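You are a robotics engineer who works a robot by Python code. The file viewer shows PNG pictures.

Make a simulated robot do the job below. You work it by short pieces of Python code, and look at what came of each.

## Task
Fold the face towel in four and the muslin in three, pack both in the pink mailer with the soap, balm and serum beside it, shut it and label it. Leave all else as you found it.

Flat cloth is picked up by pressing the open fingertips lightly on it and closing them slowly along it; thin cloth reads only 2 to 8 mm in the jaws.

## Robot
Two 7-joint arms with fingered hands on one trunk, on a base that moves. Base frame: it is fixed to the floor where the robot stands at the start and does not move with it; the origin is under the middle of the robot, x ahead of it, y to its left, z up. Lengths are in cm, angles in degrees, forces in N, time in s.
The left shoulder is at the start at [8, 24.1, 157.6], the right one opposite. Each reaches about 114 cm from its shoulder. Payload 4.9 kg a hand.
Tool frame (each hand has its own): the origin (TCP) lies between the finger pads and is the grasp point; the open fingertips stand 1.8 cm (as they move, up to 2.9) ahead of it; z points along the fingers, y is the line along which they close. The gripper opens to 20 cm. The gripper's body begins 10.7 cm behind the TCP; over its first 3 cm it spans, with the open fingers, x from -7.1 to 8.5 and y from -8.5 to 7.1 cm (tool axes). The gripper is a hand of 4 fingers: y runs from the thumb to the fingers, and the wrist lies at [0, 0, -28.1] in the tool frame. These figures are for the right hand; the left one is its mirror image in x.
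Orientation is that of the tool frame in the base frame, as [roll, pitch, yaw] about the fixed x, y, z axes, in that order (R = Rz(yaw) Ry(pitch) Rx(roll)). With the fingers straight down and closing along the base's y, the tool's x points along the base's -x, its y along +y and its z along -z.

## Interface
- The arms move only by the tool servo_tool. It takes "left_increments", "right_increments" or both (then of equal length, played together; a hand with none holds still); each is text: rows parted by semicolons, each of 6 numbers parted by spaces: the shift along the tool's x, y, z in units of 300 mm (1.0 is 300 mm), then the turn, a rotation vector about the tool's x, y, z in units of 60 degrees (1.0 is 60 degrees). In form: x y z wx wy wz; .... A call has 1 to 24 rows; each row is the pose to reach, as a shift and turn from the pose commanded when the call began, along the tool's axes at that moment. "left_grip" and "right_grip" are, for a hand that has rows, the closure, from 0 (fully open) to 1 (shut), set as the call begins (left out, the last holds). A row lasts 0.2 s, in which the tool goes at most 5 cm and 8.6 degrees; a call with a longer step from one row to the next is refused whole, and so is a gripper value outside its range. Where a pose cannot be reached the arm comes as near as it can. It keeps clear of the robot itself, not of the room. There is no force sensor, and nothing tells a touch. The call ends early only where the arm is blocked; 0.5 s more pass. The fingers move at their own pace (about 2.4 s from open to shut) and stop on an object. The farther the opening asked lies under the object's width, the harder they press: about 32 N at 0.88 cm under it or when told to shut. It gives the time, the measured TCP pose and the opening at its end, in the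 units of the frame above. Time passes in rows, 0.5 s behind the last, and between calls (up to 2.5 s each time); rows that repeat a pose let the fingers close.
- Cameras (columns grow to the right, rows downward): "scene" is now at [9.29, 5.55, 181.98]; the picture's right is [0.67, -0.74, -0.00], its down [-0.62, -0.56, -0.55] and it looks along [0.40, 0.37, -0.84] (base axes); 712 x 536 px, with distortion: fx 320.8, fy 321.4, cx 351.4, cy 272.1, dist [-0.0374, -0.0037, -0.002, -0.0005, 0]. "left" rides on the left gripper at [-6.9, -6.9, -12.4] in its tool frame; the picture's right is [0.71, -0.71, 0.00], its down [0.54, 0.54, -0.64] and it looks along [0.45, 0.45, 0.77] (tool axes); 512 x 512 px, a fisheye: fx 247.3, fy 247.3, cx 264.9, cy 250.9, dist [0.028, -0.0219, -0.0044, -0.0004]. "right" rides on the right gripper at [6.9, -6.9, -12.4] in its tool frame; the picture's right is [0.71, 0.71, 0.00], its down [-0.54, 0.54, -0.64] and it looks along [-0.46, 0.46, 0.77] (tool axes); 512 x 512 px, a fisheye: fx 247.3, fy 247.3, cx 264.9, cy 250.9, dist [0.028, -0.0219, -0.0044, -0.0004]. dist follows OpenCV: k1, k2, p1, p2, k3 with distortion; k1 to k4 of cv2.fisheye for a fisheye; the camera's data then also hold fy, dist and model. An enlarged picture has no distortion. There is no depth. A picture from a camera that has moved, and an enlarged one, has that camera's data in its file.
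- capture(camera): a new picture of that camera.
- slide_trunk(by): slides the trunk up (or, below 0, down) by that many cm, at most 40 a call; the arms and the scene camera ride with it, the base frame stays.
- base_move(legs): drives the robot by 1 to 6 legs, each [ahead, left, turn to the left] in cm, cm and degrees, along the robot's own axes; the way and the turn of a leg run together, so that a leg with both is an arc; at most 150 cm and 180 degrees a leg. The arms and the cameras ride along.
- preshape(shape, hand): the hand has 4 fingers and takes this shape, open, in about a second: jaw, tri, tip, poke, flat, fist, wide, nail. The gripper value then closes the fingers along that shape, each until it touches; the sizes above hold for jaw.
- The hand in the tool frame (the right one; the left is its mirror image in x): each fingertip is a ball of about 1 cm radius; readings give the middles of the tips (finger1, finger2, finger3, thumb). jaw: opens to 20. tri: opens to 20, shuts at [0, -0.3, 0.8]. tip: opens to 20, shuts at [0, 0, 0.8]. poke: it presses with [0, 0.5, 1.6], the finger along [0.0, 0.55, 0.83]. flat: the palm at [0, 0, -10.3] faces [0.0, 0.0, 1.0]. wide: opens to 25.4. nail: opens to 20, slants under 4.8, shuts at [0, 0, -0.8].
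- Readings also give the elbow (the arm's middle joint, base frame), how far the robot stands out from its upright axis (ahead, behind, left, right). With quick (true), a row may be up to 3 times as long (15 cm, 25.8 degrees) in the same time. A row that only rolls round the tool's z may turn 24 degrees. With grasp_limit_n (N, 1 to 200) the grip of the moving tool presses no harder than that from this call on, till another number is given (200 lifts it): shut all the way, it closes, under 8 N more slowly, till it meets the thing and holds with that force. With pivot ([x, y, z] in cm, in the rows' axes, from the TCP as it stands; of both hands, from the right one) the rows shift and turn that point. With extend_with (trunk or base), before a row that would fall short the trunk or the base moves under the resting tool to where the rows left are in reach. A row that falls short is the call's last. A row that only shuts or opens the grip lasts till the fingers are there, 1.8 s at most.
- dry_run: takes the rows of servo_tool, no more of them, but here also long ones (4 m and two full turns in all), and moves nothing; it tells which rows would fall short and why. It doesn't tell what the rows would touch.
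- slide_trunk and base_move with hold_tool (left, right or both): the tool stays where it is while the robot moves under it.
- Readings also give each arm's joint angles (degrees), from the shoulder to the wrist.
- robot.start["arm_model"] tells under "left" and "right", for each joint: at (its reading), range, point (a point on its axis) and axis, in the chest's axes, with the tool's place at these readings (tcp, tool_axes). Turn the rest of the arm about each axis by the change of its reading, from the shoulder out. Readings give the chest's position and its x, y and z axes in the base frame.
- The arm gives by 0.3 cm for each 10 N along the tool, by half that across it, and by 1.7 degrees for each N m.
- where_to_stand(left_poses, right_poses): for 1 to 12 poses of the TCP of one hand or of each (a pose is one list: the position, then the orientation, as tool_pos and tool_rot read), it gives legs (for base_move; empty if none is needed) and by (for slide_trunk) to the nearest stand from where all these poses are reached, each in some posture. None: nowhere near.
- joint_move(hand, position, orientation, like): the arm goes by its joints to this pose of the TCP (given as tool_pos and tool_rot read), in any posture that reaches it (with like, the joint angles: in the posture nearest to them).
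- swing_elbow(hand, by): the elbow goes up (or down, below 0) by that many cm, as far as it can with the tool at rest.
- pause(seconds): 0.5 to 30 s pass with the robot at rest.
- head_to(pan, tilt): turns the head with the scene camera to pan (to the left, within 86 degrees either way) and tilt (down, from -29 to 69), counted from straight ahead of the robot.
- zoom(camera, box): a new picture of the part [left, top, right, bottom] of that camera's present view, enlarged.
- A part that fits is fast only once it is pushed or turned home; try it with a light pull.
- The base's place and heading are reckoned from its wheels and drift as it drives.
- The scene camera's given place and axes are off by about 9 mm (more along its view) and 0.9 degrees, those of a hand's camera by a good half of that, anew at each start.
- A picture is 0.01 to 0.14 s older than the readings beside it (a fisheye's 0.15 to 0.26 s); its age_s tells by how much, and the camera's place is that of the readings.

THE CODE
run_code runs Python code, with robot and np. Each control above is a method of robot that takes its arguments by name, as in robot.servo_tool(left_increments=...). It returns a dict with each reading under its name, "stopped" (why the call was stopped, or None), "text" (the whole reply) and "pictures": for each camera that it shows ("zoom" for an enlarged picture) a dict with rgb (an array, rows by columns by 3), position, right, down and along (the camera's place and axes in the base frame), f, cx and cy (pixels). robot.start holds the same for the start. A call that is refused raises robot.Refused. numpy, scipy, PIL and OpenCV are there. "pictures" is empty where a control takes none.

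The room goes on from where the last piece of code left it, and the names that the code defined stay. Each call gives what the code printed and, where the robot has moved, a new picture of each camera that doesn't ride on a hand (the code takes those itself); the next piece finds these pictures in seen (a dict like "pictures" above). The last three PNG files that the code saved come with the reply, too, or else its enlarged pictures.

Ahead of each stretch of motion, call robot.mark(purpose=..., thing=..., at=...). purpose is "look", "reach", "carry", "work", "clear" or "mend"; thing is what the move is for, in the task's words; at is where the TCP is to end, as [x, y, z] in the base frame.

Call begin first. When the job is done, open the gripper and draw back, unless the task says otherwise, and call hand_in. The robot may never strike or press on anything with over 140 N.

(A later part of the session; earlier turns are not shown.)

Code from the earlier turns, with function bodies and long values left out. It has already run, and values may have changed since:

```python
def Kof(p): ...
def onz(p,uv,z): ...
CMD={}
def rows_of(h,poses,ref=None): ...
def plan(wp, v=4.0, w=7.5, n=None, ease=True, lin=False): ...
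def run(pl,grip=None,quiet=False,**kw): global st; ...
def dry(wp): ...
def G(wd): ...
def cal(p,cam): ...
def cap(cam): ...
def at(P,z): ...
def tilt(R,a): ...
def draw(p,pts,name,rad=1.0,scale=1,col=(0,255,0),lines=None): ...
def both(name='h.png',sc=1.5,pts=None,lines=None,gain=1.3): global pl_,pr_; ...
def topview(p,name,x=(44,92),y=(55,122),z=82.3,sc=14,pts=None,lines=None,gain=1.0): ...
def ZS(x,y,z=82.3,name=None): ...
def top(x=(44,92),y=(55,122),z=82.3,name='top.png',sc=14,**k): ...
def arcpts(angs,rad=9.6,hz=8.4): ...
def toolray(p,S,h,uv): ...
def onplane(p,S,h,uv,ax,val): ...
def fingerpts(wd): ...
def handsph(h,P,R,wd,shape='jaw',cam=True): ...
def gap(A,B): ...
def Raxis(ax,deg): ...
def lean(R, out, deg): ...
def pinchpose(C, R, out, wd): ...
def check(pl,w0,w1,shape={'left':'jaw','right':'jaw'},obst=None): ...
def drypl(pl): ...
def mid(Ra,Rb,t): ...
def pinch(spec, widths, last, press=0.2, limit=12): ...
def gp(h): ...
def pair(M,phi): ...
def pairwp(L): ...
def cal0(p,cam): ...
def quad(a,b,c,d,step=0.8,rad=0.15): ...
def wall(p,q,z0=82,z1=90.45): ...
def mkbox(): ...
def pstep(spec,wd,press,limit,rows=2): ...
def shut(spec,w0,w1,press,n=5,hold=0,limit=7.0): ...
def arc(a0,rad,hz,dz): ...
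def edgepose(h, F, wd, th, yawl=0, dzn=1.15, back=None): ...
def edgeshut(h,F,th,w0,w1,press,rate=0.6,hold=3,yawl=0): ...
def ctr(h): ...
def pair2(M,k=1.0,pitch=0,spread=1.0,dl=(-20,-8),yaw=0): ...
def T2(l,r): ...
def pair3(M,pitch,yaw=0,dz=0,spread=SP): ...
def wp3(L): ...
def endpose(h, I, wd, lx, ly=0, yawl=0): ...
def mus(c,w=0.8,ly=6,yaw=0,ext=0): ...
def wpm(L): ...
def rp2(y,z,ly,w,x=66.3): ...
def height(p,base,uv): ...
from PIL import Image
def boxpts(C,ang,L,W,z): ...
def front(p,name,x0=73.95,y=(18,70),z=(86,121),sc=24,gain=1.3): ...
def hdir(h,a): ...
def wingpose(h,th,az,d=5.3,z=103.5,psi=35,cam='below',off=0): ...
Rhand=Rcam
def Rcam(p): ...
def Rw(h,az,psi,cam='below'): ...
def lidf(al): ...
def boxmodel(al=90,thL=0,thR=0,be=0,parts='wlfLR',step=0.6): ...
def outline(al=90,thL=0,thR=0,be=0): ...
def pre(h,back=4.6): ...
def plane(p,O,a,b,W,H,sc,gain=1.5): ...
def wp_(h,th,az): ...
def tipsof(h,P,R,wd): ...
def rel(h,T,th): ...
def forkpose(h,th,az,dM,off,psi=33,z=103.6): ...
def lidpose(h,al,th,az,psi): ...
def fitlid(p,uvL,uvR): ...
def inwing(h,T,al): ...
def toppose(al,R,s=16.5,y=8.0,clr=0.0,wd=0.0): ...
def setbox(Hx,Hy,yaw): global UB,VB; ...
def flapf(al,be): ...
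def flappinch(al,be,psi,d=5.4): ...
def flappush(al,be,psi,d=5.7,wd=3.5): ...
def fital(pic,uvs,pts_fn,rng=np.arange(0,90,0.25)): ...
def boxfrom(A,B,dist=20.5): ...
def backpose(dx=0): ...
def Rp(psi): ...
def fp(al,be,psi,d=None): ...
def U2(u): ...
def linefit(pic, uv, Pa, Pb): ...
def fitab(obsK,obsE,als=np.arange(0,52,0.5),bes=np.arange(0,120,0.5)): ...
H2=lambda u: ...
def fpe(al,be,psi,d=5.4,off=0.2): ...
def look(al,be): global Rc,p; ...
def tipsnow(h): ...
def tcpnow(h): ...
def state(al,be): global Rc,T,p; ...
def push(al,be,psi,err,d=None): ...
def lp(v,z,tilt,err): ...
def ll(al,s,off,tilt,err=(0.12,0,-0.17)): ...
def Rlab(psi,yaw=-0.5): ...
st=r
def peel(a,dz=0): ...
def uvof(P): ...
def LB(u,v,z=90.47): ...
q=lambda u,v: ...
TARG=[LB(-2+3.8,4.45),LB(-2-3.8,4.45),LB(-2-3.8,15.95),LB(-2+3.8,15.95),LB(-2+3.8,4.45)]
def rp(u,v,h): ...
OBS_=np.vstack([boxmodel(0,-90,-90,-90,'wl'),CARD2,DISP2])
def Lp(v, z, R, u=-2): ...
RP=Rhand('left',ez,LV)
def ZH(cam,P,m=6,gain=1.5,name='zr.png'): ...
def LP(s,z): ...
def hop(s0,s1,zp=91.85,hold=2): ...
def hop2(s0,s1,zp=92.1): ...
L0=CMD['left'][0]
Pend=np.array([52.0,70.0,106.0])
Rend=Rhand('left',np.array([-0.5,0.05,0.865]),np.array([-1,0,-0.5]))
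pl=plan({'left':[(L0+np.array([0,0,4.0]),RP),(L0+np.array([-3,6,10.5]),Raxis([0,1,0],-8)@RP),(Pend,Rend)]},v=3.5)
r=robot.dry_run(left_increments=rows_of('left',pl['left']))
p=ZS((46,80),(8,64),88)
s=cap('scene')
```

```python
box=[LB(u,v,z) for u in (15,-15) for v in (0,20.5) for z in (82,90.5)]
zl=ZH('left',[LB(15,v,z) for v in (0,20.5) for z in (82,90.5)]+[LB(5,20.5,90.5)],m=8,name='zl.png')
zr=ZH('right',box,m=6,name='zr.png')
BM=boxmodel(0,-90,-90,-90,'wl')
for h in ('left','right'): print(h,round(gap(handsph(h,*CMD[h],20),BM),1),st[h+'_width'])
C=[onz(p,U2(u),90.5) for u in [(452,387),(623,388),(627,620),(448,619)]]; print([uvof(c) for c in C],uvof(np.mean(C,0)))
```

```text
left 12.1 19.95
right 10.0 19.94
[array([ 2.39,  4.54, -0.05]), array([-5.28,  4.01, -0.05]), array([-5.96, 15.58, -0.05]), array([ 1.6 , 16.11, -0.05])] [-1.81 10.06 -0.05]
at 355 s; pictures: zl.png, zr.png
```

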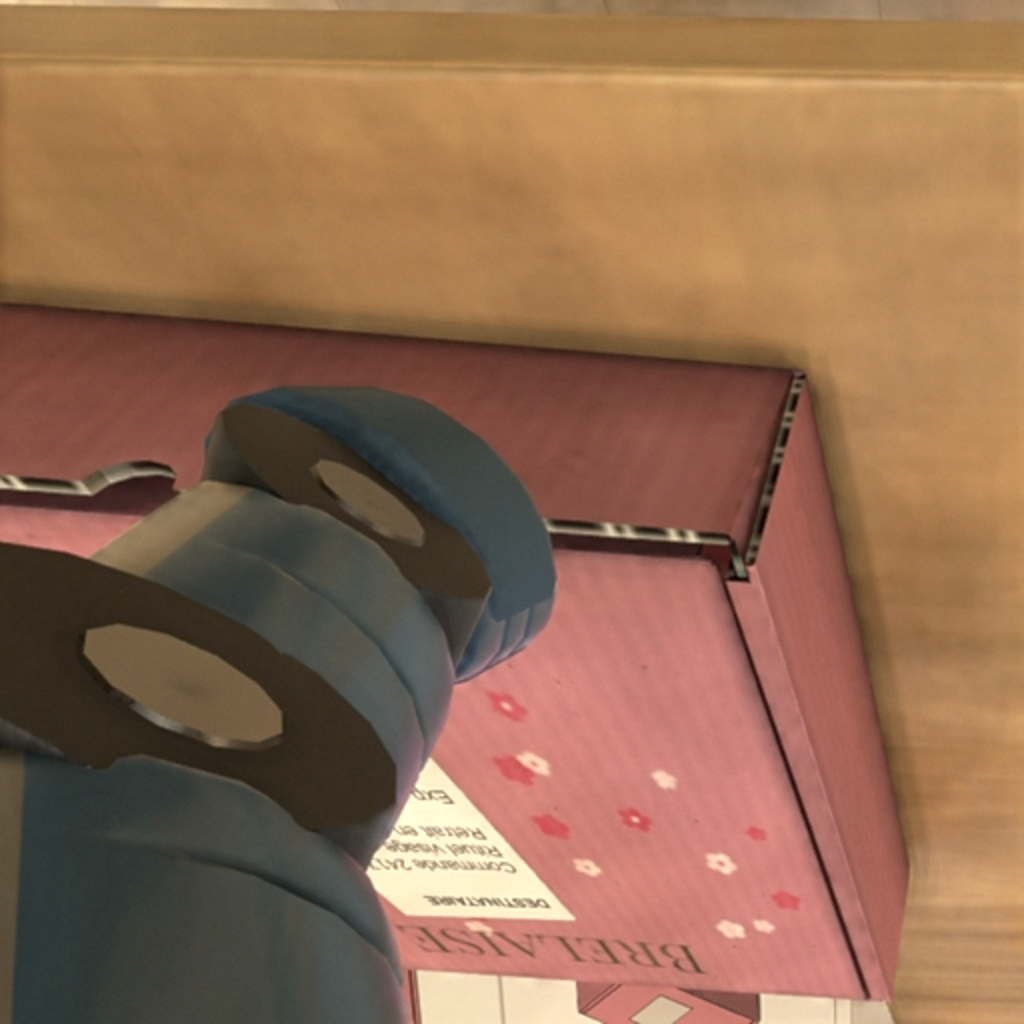

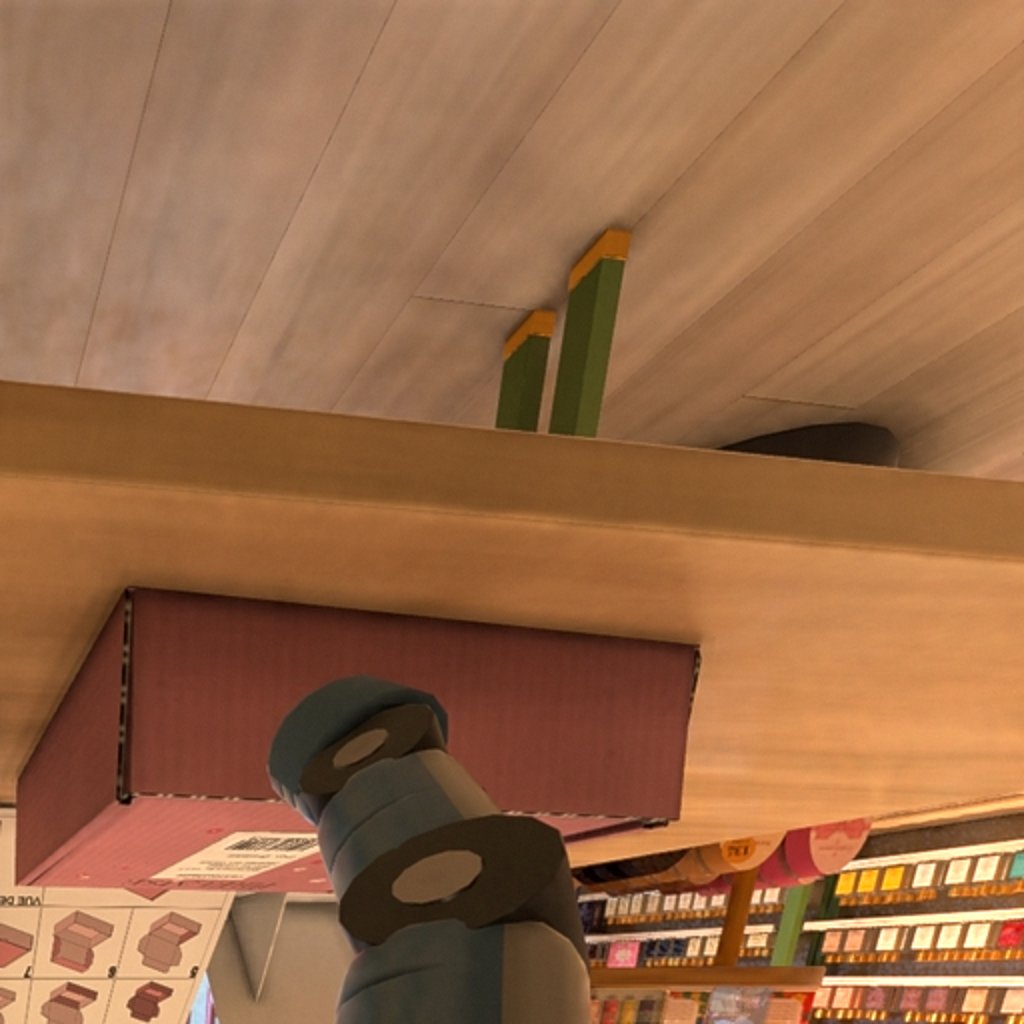

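Request:
hand_in()

```text
Handed in.
```

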